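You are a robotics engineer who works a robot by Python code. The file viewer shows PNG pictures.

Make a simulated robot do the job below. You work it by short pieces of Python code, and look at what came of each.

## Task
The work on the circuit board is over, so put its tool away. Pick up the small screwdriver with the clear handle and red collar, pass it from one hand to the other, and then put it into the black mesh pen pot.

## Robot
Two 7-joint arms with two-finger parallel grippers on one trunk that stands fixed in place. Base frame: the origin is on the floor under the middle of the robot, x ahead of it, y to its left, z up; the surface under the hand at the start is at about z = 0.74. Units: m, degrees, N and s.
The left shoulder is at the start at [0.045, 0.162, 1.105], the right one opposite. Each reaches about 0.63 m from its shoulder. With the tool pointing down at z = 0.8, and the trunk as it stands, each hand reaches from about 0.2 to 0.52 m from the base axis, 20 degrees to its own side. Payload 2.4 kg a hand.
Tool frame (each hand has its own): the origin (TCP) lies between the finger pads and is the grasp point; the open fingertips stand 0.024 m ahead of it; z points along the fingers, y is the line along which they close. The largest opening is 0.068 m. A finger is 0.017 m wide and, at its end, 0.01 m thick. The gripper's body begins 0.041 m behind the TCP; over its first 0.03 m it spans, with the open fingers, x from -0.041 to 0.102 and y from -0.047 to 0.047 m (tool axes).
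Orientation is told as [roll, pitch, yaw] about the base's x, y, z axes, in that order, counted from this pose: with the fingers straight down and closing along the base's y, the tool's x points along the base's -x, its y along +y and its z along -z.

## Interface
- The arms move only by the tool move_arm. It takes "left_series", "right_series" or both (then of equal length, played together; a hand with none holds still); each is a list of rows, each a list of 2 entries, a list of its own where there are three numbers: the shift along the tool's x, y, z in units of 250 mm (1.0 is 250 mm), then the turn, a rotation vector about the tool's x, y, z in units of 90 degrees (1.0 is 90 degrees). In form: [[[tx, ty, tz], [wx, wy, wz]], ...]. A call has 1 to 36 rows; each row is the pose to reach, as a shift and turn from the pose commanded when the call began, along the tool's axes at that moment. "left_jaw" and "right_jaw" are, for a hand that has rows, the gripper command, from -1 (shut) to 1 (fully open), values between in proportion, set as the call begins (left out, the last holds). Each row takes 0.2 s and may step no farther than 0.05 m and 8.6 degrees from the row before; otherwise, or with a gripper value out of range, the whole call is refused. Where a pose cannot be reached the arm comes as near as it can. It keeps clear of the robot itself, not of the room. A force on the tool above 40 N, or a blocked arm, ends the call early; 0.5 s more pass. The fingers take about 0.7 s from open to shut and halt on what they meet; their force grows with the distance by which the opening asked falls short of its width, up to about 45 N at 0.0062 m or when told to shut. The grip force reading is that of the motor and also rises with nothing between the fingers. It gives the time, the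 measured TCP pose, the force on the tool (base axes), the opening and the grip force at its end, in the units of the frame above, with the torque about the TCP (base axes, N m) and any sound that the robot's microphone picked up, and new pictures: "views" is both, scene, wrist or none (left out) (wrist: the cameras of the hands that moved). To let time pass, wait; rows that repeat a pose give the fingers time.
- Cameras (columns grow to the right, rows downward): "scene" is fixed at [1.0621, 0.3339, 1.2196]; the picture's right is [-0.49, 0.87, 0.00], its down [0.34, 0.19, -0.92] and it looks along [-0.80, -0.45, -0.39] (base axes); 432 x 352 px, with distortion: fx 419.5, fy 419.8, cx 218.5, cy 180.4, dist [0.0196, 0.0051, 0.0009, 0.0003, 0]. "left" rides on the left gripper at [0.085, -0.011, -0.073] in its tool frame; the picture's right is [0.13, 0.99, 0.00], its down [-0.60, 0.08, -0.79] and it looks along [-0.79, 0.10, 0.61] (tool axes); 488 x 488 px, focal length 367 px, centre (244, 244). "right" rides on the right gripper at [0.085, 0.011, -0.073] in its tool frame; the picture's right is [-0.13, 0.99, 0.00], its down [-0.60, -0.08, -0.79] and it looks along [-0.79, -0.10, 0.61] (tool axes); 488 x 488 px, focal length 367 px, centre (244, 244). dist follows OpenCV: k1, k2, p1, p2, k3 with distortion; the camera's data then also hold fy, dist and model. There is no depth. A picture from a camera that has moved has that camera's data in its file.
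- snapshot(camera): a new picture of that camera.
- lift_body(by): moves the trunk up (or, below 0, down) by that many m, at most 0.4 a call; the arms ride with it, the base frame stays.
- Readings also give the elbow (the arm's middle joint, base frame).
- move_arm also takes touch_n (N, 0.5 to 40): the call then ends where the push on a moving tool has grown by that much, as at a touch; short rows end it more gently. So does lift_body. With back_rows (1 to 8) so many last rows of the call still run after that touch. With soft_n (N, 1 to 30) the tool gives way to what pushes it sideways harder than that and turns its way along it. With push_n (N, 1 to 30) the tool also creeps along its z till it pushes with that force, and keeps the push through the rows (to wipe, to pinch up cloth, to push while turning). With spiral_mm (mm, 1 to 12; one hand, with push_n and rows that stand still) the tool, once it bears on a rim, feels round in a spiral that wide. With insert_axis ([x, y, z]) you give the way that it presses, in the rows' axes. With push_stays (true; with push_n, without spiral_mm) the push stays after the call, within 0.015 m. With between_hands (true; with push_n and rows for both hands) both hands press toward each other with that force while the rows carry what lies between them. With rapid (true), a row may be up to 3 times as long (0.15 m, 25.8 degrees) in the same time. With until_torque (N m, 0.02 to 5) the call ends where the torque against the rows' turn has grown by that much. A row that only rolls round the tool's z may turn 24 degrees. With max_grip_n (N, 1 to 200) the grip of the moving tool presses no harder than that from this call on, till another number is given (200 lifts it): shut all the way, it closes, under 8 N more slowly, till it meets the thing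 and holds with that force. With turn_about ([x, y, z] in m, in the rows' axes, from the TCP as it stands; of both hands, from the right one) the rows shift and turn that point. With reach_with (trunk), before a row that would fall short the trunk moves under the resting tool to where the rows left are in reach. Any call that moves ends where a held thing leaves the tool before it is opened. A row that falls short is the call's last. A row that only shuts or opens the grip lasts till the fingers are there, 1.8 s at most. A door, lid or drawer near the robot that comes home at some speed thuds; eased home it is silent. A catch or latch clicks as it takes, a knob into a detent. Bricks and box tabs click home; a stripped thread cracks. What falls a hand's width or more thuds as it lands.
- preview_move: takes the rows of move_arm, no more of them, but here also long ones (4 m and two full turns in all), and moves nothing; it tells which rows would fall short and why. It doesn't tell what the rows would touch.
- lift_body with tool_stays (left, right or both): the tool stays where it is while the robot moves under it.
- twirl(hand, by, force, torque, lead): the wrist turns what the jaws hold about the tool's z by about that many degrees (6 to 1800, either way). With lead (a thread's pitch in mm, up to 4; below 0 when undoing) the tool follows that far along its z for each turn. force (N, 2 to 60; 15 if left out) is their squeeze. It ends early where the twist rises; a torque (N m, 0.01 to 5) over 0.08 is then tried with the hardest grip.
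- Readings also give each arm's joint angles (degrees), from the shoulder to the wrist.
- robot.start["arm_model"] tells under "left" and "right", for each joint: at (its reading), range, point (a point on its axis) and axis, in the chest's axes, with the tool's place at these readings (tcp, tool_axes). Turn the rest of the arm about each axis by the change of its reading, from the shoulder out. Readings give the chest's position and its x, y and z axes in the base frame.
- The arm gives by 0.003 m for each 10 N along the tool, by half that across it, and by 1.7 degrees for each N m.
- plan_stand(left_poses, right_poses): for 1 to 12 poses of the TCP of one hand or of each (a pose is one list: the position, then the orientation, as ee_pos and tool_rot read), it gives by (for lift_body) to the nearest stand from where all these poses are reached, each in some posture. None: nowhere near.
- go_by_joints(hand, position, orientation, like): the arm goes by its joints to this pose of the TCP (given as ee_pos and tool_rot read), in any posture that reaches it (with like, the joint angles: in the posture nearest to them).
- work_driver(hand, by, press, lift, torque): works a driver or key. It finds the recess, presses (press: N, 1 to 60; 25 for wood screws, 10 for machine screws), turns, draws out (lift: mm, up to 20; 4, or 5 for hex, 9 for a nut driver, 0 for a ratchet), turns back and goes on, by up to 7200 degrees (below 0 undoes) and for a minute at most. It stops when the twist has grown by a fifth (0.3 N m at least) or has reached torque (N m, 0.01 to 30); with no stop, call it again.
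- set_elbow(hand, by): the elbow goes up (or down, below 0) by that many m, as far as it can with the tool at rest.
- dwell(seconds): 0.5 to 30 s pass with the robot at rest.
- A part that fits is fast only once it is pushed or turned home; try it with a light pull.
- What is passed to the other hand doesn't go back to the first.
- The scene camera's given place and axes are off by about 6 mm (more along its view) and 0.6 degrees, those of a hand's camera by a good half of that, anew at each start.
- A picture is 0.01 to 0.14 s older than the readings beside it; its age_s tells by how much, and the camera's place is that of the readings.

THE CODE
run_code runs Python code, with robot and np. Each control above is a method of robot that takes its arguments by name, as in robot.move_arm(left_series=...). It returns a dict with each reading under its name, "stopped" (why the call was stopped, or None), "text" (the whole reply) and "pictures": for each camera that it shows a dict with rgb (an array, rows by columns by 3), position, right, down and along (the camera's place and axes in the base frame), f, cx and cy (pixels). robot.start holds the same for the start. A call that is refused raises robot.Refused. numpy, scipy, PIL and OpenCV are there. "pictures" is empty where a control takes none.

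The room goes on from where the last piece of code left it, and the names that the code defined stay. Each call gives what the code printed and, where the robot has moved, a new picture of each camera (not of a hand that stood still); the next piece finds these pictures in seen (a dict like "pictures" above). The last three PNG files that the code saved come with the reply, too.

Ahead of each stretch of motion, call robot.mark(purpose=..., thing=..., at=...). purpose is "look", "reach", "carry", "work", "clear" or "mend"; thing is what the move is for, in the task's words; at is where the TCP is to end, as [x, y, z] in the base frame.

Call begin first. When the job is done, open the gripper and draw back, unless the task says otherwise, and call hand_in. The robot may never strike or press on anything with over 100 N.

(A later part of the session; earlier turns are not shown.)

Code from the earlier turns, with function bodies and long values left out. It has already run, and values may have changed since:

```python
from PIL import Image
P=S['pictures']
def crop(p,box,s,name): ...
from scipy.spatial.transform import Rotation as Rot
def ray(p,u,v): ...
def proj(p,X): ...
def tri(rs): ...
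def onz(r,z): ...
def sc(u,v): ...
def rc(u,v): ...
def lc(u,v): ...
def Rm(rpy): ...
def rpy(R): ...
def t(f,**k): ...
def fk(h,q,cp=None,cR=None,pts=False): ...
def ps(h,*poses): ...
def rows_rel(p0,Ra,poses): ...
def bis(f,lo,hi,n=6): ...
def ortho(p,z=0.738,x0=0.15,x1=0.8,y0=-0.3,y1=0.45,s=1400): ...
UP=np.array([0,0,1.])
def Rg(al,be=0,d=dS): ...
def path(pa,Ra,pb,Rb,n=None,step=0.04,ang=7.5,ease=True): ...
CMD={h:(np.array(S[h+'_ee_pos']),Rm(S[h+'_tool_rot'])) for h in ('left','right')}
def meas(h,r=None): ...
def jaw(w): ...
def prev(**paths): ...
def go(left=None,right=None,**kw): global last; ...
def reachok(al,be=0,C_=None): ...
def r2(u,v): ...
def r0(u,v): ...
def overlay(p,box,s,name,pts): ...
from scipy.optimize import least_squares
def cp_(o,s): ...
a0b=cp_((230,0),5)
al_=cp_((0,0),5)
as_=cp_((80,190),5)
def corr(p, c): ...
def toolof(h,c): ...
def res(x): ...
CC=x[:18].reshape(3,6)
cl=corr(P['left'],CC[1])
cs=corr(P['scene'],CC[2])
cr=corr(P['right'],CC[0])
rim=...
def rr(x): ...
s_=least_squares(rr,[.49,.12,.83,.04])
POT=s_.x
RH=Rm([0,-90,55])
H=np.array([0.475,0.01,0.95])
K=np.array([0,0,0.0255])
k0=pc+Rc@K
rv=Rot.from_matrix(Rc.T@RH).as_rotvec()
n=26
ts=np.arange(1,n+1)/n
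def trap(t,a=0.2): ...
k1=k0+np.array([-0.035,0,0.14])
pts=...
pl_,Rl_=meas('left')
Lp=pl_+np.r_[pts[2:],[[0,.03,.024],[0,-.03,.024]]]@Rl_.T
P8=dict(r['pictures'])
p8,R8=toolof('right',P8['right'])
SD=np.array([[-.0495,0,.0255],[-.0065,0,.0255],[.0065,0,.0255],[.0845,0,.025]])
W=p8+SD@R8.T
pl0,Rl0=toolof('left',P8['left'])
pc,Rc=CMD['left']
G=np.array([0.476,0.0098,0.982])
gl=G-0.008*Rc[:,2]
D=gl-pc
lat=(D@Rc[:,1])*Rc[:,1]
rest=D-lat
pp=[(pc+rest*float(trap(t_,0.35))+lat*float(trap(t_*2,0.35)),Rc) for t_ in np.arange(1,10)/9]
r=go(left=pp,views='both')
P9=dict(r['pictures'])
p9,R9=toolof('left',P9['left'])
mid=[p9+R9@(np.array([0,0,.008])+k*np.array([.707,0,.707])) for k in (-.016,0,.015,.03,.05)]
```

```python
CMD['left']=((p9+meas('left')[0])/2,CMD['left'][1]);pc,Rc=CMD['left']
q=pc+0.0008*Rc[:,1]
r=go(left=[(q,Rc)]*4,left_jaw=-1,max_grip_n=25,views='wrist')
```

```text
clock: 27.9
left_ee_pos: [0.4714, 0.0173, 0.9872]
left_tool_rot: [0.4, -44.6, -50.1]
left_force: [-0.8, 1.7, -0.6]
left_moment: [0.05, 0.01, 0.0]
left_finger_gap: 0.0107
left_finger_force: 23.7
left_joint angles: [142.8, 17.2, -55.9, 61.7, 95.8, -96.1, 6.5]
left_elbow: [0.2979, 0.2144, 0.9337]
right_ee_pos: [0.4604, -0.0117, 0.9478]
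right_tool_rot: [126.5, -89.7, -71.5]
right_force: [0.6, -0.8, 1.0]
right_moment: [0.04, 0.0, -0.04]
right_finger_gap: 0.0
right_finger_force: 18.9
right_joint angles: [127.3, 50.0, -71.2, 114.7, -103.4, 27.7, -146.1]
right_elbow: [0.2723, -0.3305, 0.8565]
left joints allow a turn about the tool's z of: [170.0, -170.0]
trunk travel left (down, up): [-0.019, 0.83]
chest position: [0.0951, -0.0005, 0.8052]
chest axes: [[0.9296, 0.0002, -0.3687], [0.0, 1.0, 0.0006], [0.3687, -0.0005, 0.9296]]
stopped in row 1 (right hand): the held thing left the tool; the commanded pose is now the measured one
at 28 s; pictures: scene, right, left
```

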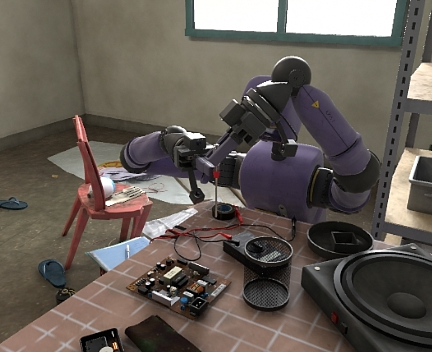

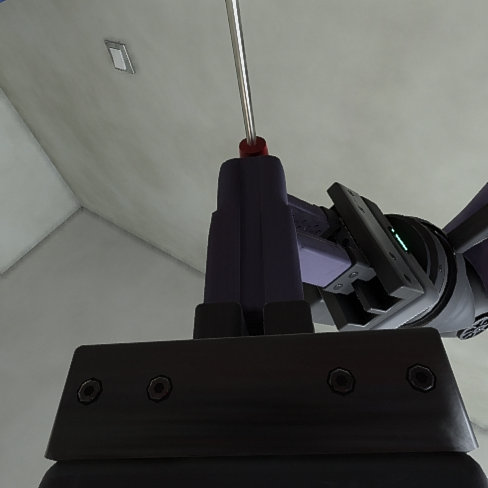

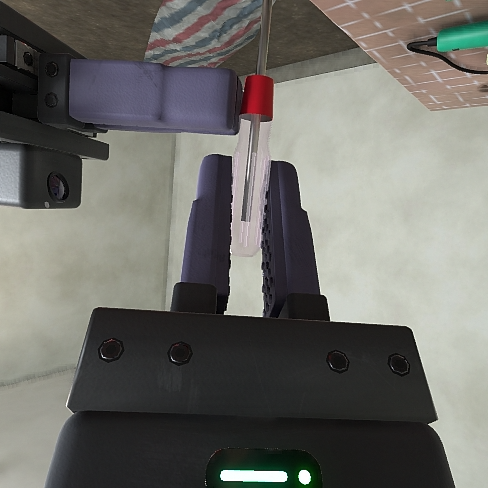

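```python
P10=dict(seen)
for h in ('left','right'):
    a,b=toolof(h,P10[h]);print(h,a.round(4),meas(h)[0]);CMD[h]=((a+meas(h)[0])/2,meas(h)[1])
TIP=np.array([0,0,0.008])+0.118*np.array([.707,0,.707])
pc,Rc=CMD['left'];t0=pc+Rc@TIP;print('tip',t0)
RP=Rm([0,-38,-45]);fw=np.array([np.cos(np.radians(-45)),np.sin(np.radians(-45)),0])
t3=np.r_[POT[:2],0.80]-0.003*fw;t1=t0+np.array([0.01,0.06,0.01]);t2=np.r_[t3[:2],0.90]
rv=Rot.from_matrix(Rc.T@RP).as_rotvec();n=15;pl=[];pr=[]
prc,Rrc=CMD['right'];r1=prc-0.05*Rrc[:,2];r2_=np.array([0.435,-0.11,0.96])
for i in range(1,n+1):
    s=float(trap((i-1)/(n-1),0.25));k=(1-s)**3*t0+3*s*(1-s)**2*t1+3*s*s*(1-s)*t2+s**3*t3;R=Rc@Rot.from_rotvec(rv*s).as_matrix();pl.append((k-R@TIP,R))
    u=float(trap(i/10,0.3));pr.append(((1-u)**2*prc+2*u*(1-u)*r1+u*u*r2_,Rrc))
    print(k.round(3),np.linalg.norm(k[:2]-POT[:2]).round(3))
pv=prev(left=pl,right=pr)
if pv['text'].startswith('every'):
    robot.mark(purpose="carry",thing="small screwdriver into the black mesh pen pot",at=[float(a) for a in pl[-1][0]-0.056*UP])
    r=go(left=pl,right=pr,right_jaw=1,views='both')
    pa,Ra_=toolof('left',r['pictures']['left']);print(pa+Ra_@TIP)
    overlay(corr(r['pictures']['scene'],CC[2]),(210,130,400,320),7,'a.png',[pa+Ra_@TIP,np.r_[POT[:2],.743],POT[:3]])
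```

```text
left [0.473  0.0156 0.989 ] [0.4714 0.0173 0.9872]
right [ 0.4598 -0.0122  0.9486] [ 0.4604 -0.0117  0.9478]
tip [0.47578522 0.01318364 0.86441539]
[0.476 0.013 0.864] 0.108
[0.476 0.016 0.865] 0.106
[0.477 0.023 0.866] 0.098
[0.479 0.035 0.869] 0.086
[0.481 0.05  0.872] 0.071
[0.483 0.065 0.874] 0.056
[0.484 0.078 0.875] 0.043
[0.486 0.09  0.873] 0.03
[0.486 0.101 0.869] 0.02
[0.487 0.11  0.861] 0.011
[0.488 0.116 0.848] 0.005
[0.488 0.12  0.831] 0.002
[0.488 0.122 0.815] 0.003
[0.488 0.123 0.804] 0.003
[0.488 0.123 0.8  ] 0.003
every row is in reach
clock: 31.2
left_ee_pos: [0.4942, 0.1176, 0.9242]
left_tool_rot: [-0.1, -38.1, -45.2]
left_force: [0.5, 0.1, 0.0]
left_moment: [0.0, 0.03, 0.0]
left_finger_gap: 0.0107
left_finger_force: 23.8
left_joint angles: [133.1, 34.3, -56.8, 72.5, 96.0, -99.8, 1.2]
left_elbow: [0.2959, 0.2799, 0.8924]
right_ee_pos: [0.4331, -0.1105, 0.9618]
right_tool_rot: [143.3, -89.7, -88.4]
right_force: [-0.3, -0.7, -0.8]
right_moment: [0.02, 0.03, 0.01]
right_finger_gap: 0.0681
right_finger_force: 0.1
right_joint angles: [91.1, 46.8, -13.5, 115.9, -88.7, 61.4, -171.5]
right_elbow: [0.2776, -0.3315, 0.7637]
left joints allow a turn about the tool's z of: [170.0, -170.0]
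right joints allow a turn about the tool's z of: [340.0, 0.0]
trunk travel left (down, up): [-0.019, 0.83]
chest position: [0.0952, -0.0003, 0.8051]
chest axes: [[0.9295, 0.0001, -0.3688], [0.0, 1.0, 0.0003], [0.3688, -0.0002, 0.9295]]
[0.48761739 0.12410975 0.79985761]
at 31 s; pictures: scene, right, left, a.png
```

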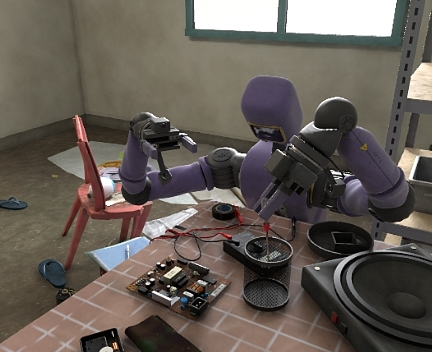

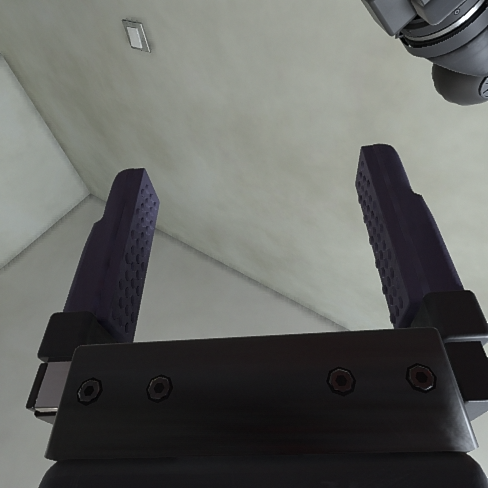

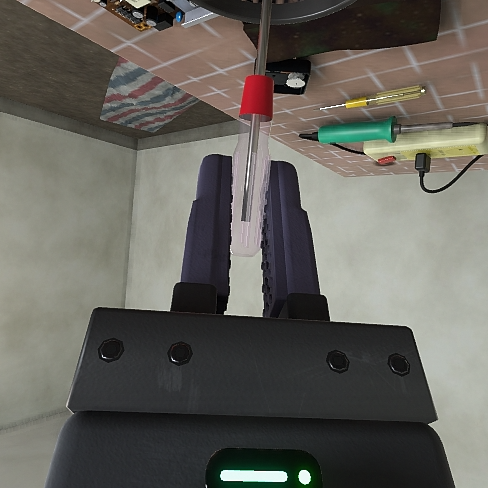

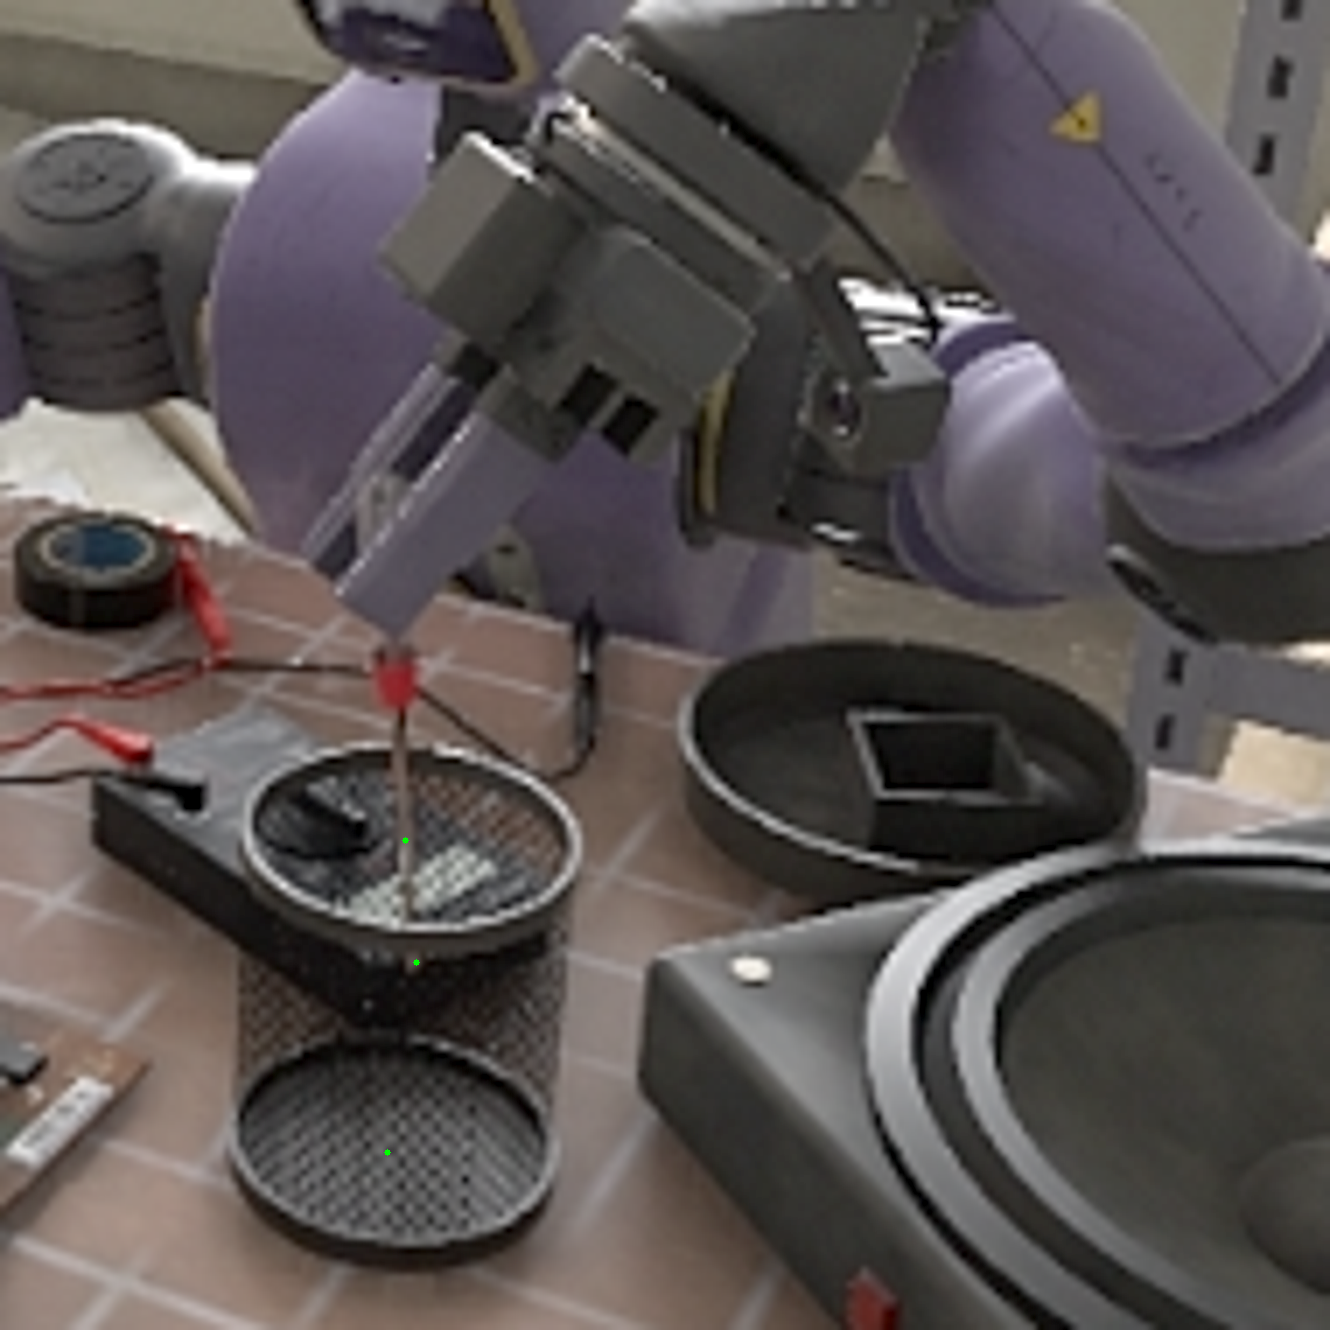

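```python
pc,Rc=CMD['left']
dz=[0.005,0.015,0.025,0.035,0.043,0.047,0.050]+list(np.arange(0.0515,0.0636,0.0015))
robot.mark(purpose="carry",thing="small screwdriver into the black mesh pen pot",at=[float(a) for a in pc-0.057*UP])
r=go(left=[(pc-z*UP,Rc) for z in dz],touch_n=2.5,views='both')
pa,Ra_=toolof('left',r['pictures']['left']);print(pa+Ra_@TIP)
overlay(corr(r['pictures']['scene'],CC[2]),(210,130,400,320),7,'a.png',[pa+Ra_@TIP])
```

```text
clock: 35.0
left_ee_pos: [0.4946, 0.1166, 0.8671]
left_tool_rot: [0.2, -38.1, -45.3]
left_force: [0.1, -0.1, 3.0]
left_moment: [-0.04, -0.04, -0.02]
left_finger_gap: 0.0107
left_finger_force: 24.2
left_joint angles: [122.8, 41.3, -56.1, 87.6, 94.6, -93.1, 5.3]
left_elbow: [0.2945, 0.3011, 0.8516]
right_ee_pos: [0.4331, -0.1106, 0.9617]
right_tool_rot: [141.7, -89.7, -87.0]
right_force: [0.5, -0.3, -0.1]
right_moment: [-0.01, 0.02, -0.01]
right_finger_gap: 0.0681
right_finger_force: 0.1
right_joint angles: [91.1, 46.8, -13.5, 115.9, -88.7, 61.4, -171.5]
right_elbow: [0.2776, -0.3315, 0.7637]
left joints allow a turn about the tool's z of: [170.0, -170.0]
trunk travel left (down, up): [-0.019, 0.83]
chest position: [0.095, -0.0004, 0.8051]
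chest axes: [[0.9296, 0.0001, -0.3685], [0.0, 1.0, 0.0004], [0.3685, -0.0004, 0.9296]]
stopped in row 13 (left hand): the force on the tool changed by as much as was asked; the commanded pose now lies on the row's line, as far along as the tool got
[0.48810642 0.12347646 0.74526765]
at 35 s; pictures: scene, left, a.png
```

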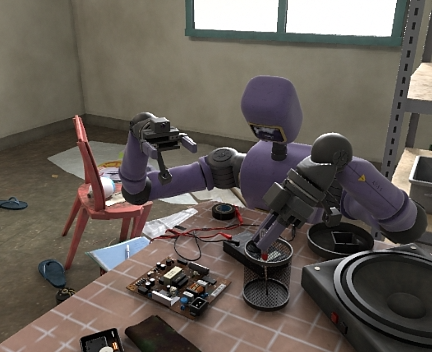

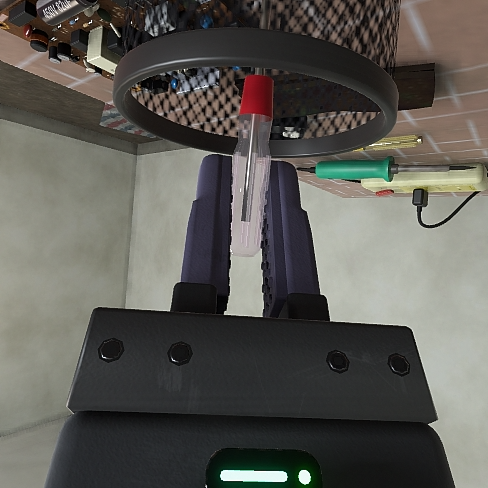

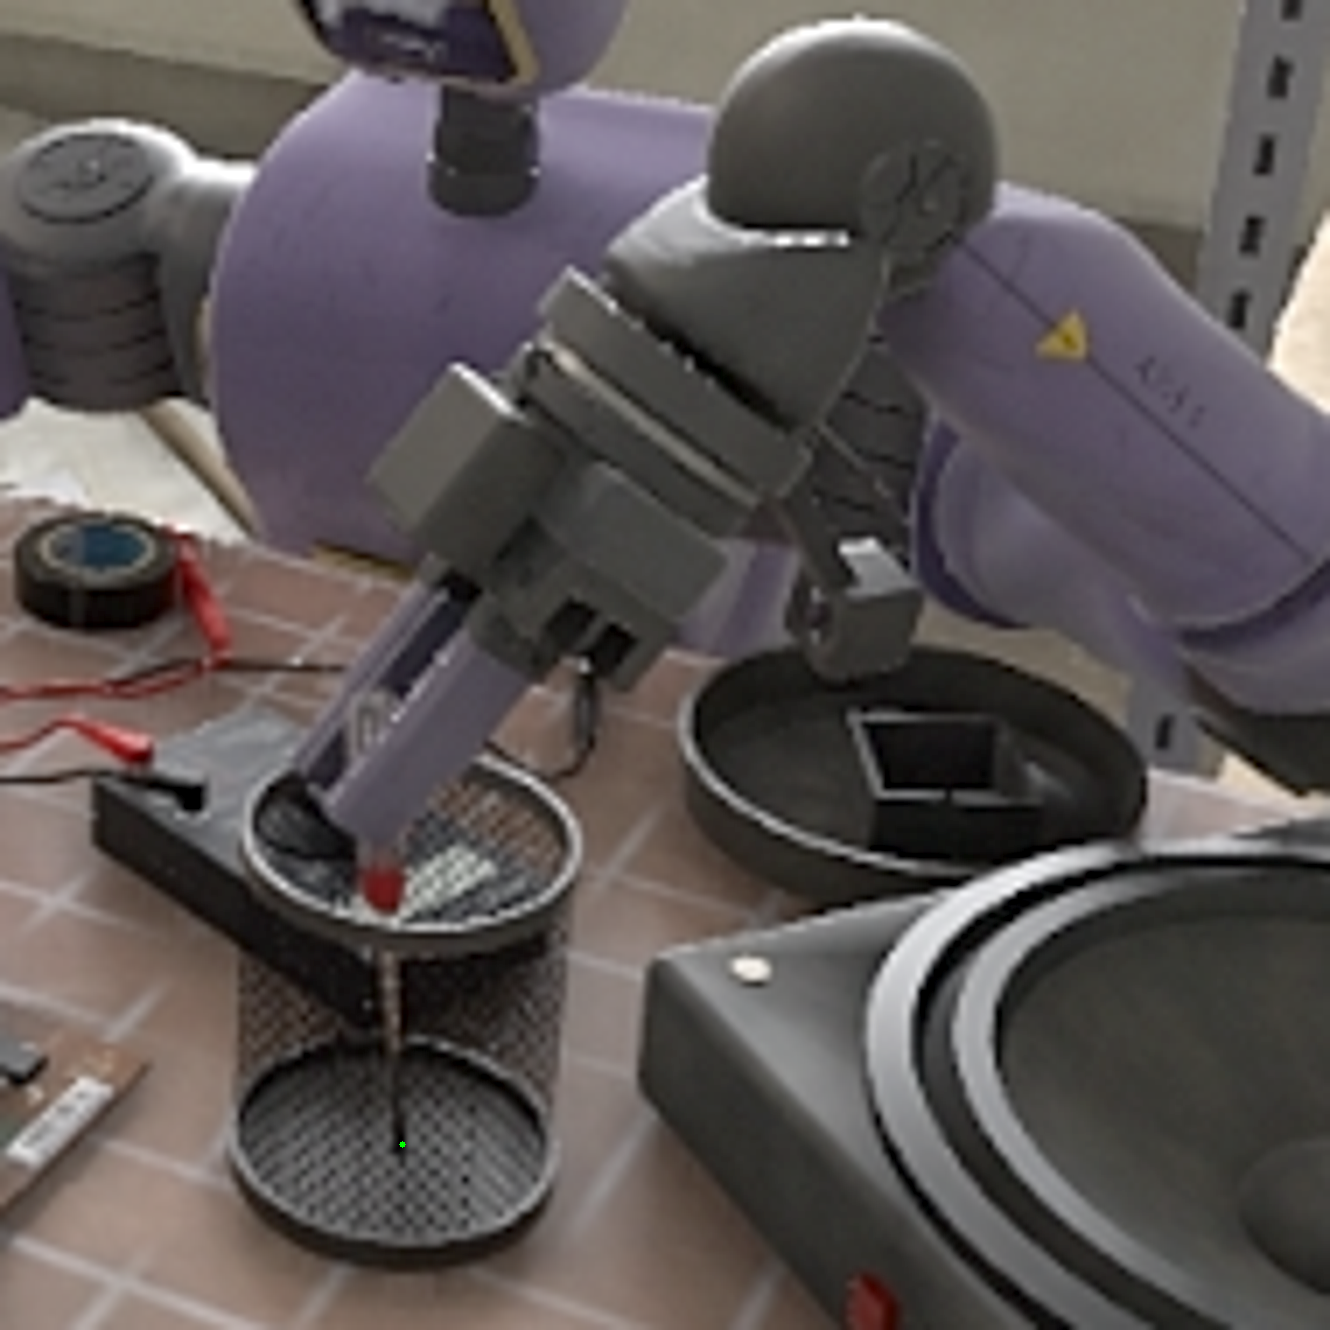

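```python
pc,Rc=CMD['left'];e=pc+np.array([-0.05,0.045,0.10])
pl=[(pc,Rc)]*3+[(pc+(e-pc)*float(trap(t_,0.35)),Rc) for t_ in np.arange(1,8)/7]
pv=prev(left=pl)
if pv['text'].startswith('every'):
    robot.mark(purpose="clear",thing="small screwdriver in the black mesh pen pot",at=[float(a) for a in e])
    r=go(left=pl,left_jaw=jaw(0.045),views='both')
    s=robot.snapshot(camera='scene')['pictures']['scene']
    crop(s,(210,190,350,320),9,'a.png')
    Image.fromarray(np.vstack([P['scene']['rgb'][185:,40:],s['rgb'][185:,40:]])).resize((392*3,334*3),Image.BICUBIC).save('b.png')
```

```text
every row is in reach
clock: 38.5
left_ee_pos: [0.4438, 0.1612, 0.9693]
left_tool_rot: [0.1, -38.1, -45.2]
left_force: [0.0, -0.5, -0.3]
left_moment: [0.02, 0.01, -0.01]
left_finger_gap: 0.0448
left_finger_force: 0.2
left_joint angles: [144.2, 41.6, -60.1, 72.0, 105.5, -106.8, 0.3]
left_elbow: [0.2632, 0.3048, 0.917]
right_ee_pos: [0.4331, -0.1103, 0.9618]
right_tool_rot: [143.0, -89.8, -88.2]
right_force: [0.0, 0.4, -0.3]
right_moment: [0.01, 0.01, 0.02]
right_finger_gap: 0.0681
right_finger_force: 0.0
right_joint angles: [91.1, 46.7, -13.5, 115.9, -88.7, 61.4, -171.5]
right_elbow: [0.2776, -0.3315, 0.7637]
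left joints allow a turn about the tool's z of: [170.0, -170.0]
trunk travel left (down, up): [-0.019, 0.83]
chest position: [0.0949, -0.0001, 0.805]
chest axes: [[0.9296, 0.0, -0.3686], [0.0, 1.0, 0.0001], [0.3686, -0.0001, 0.9296]]
at 38 s; pictures: scene, left, a.png, b.png
```

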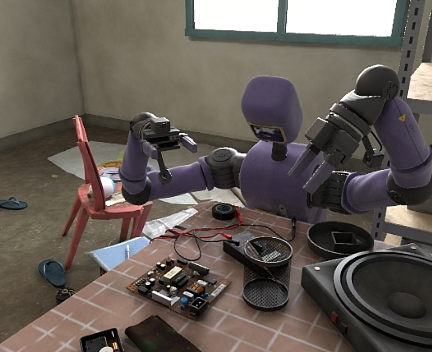

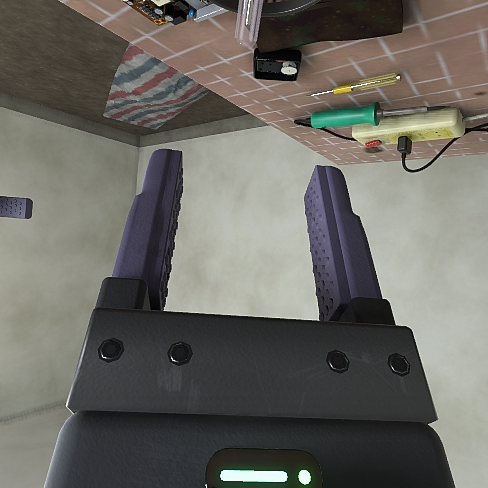

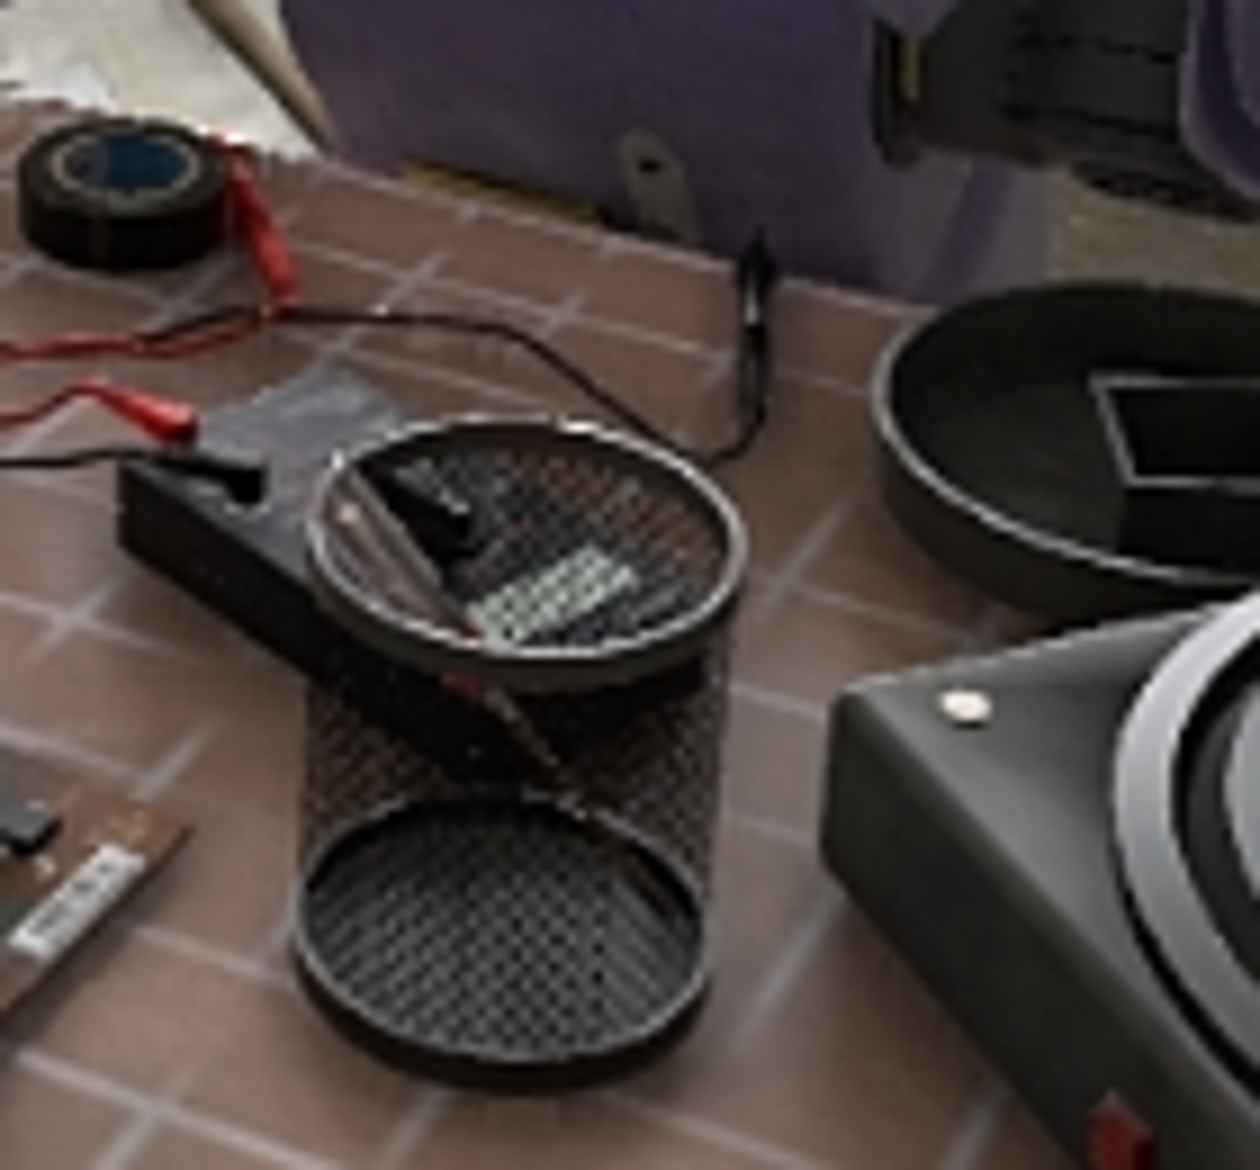

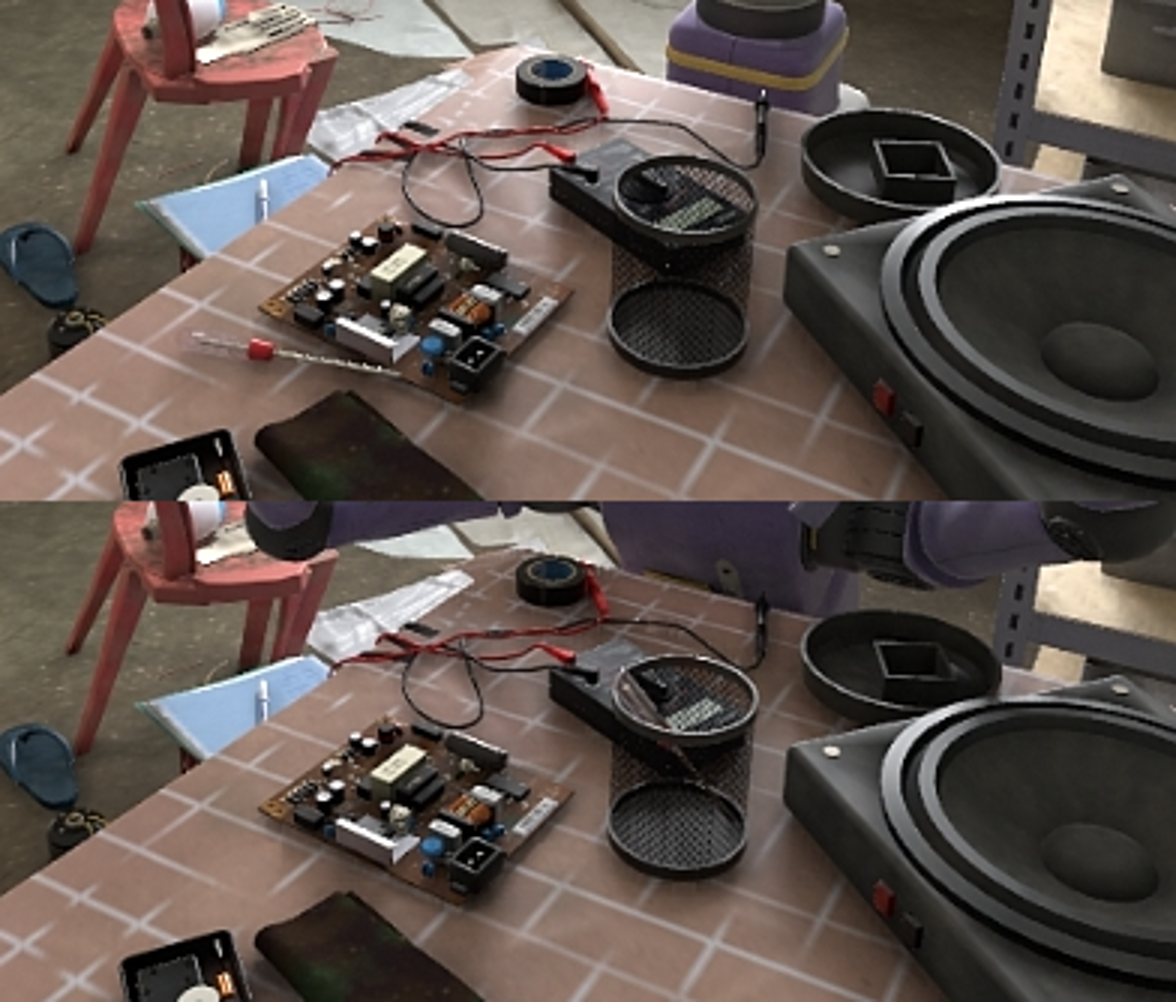

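Request:
hand_in()

```text
Handed in.
```

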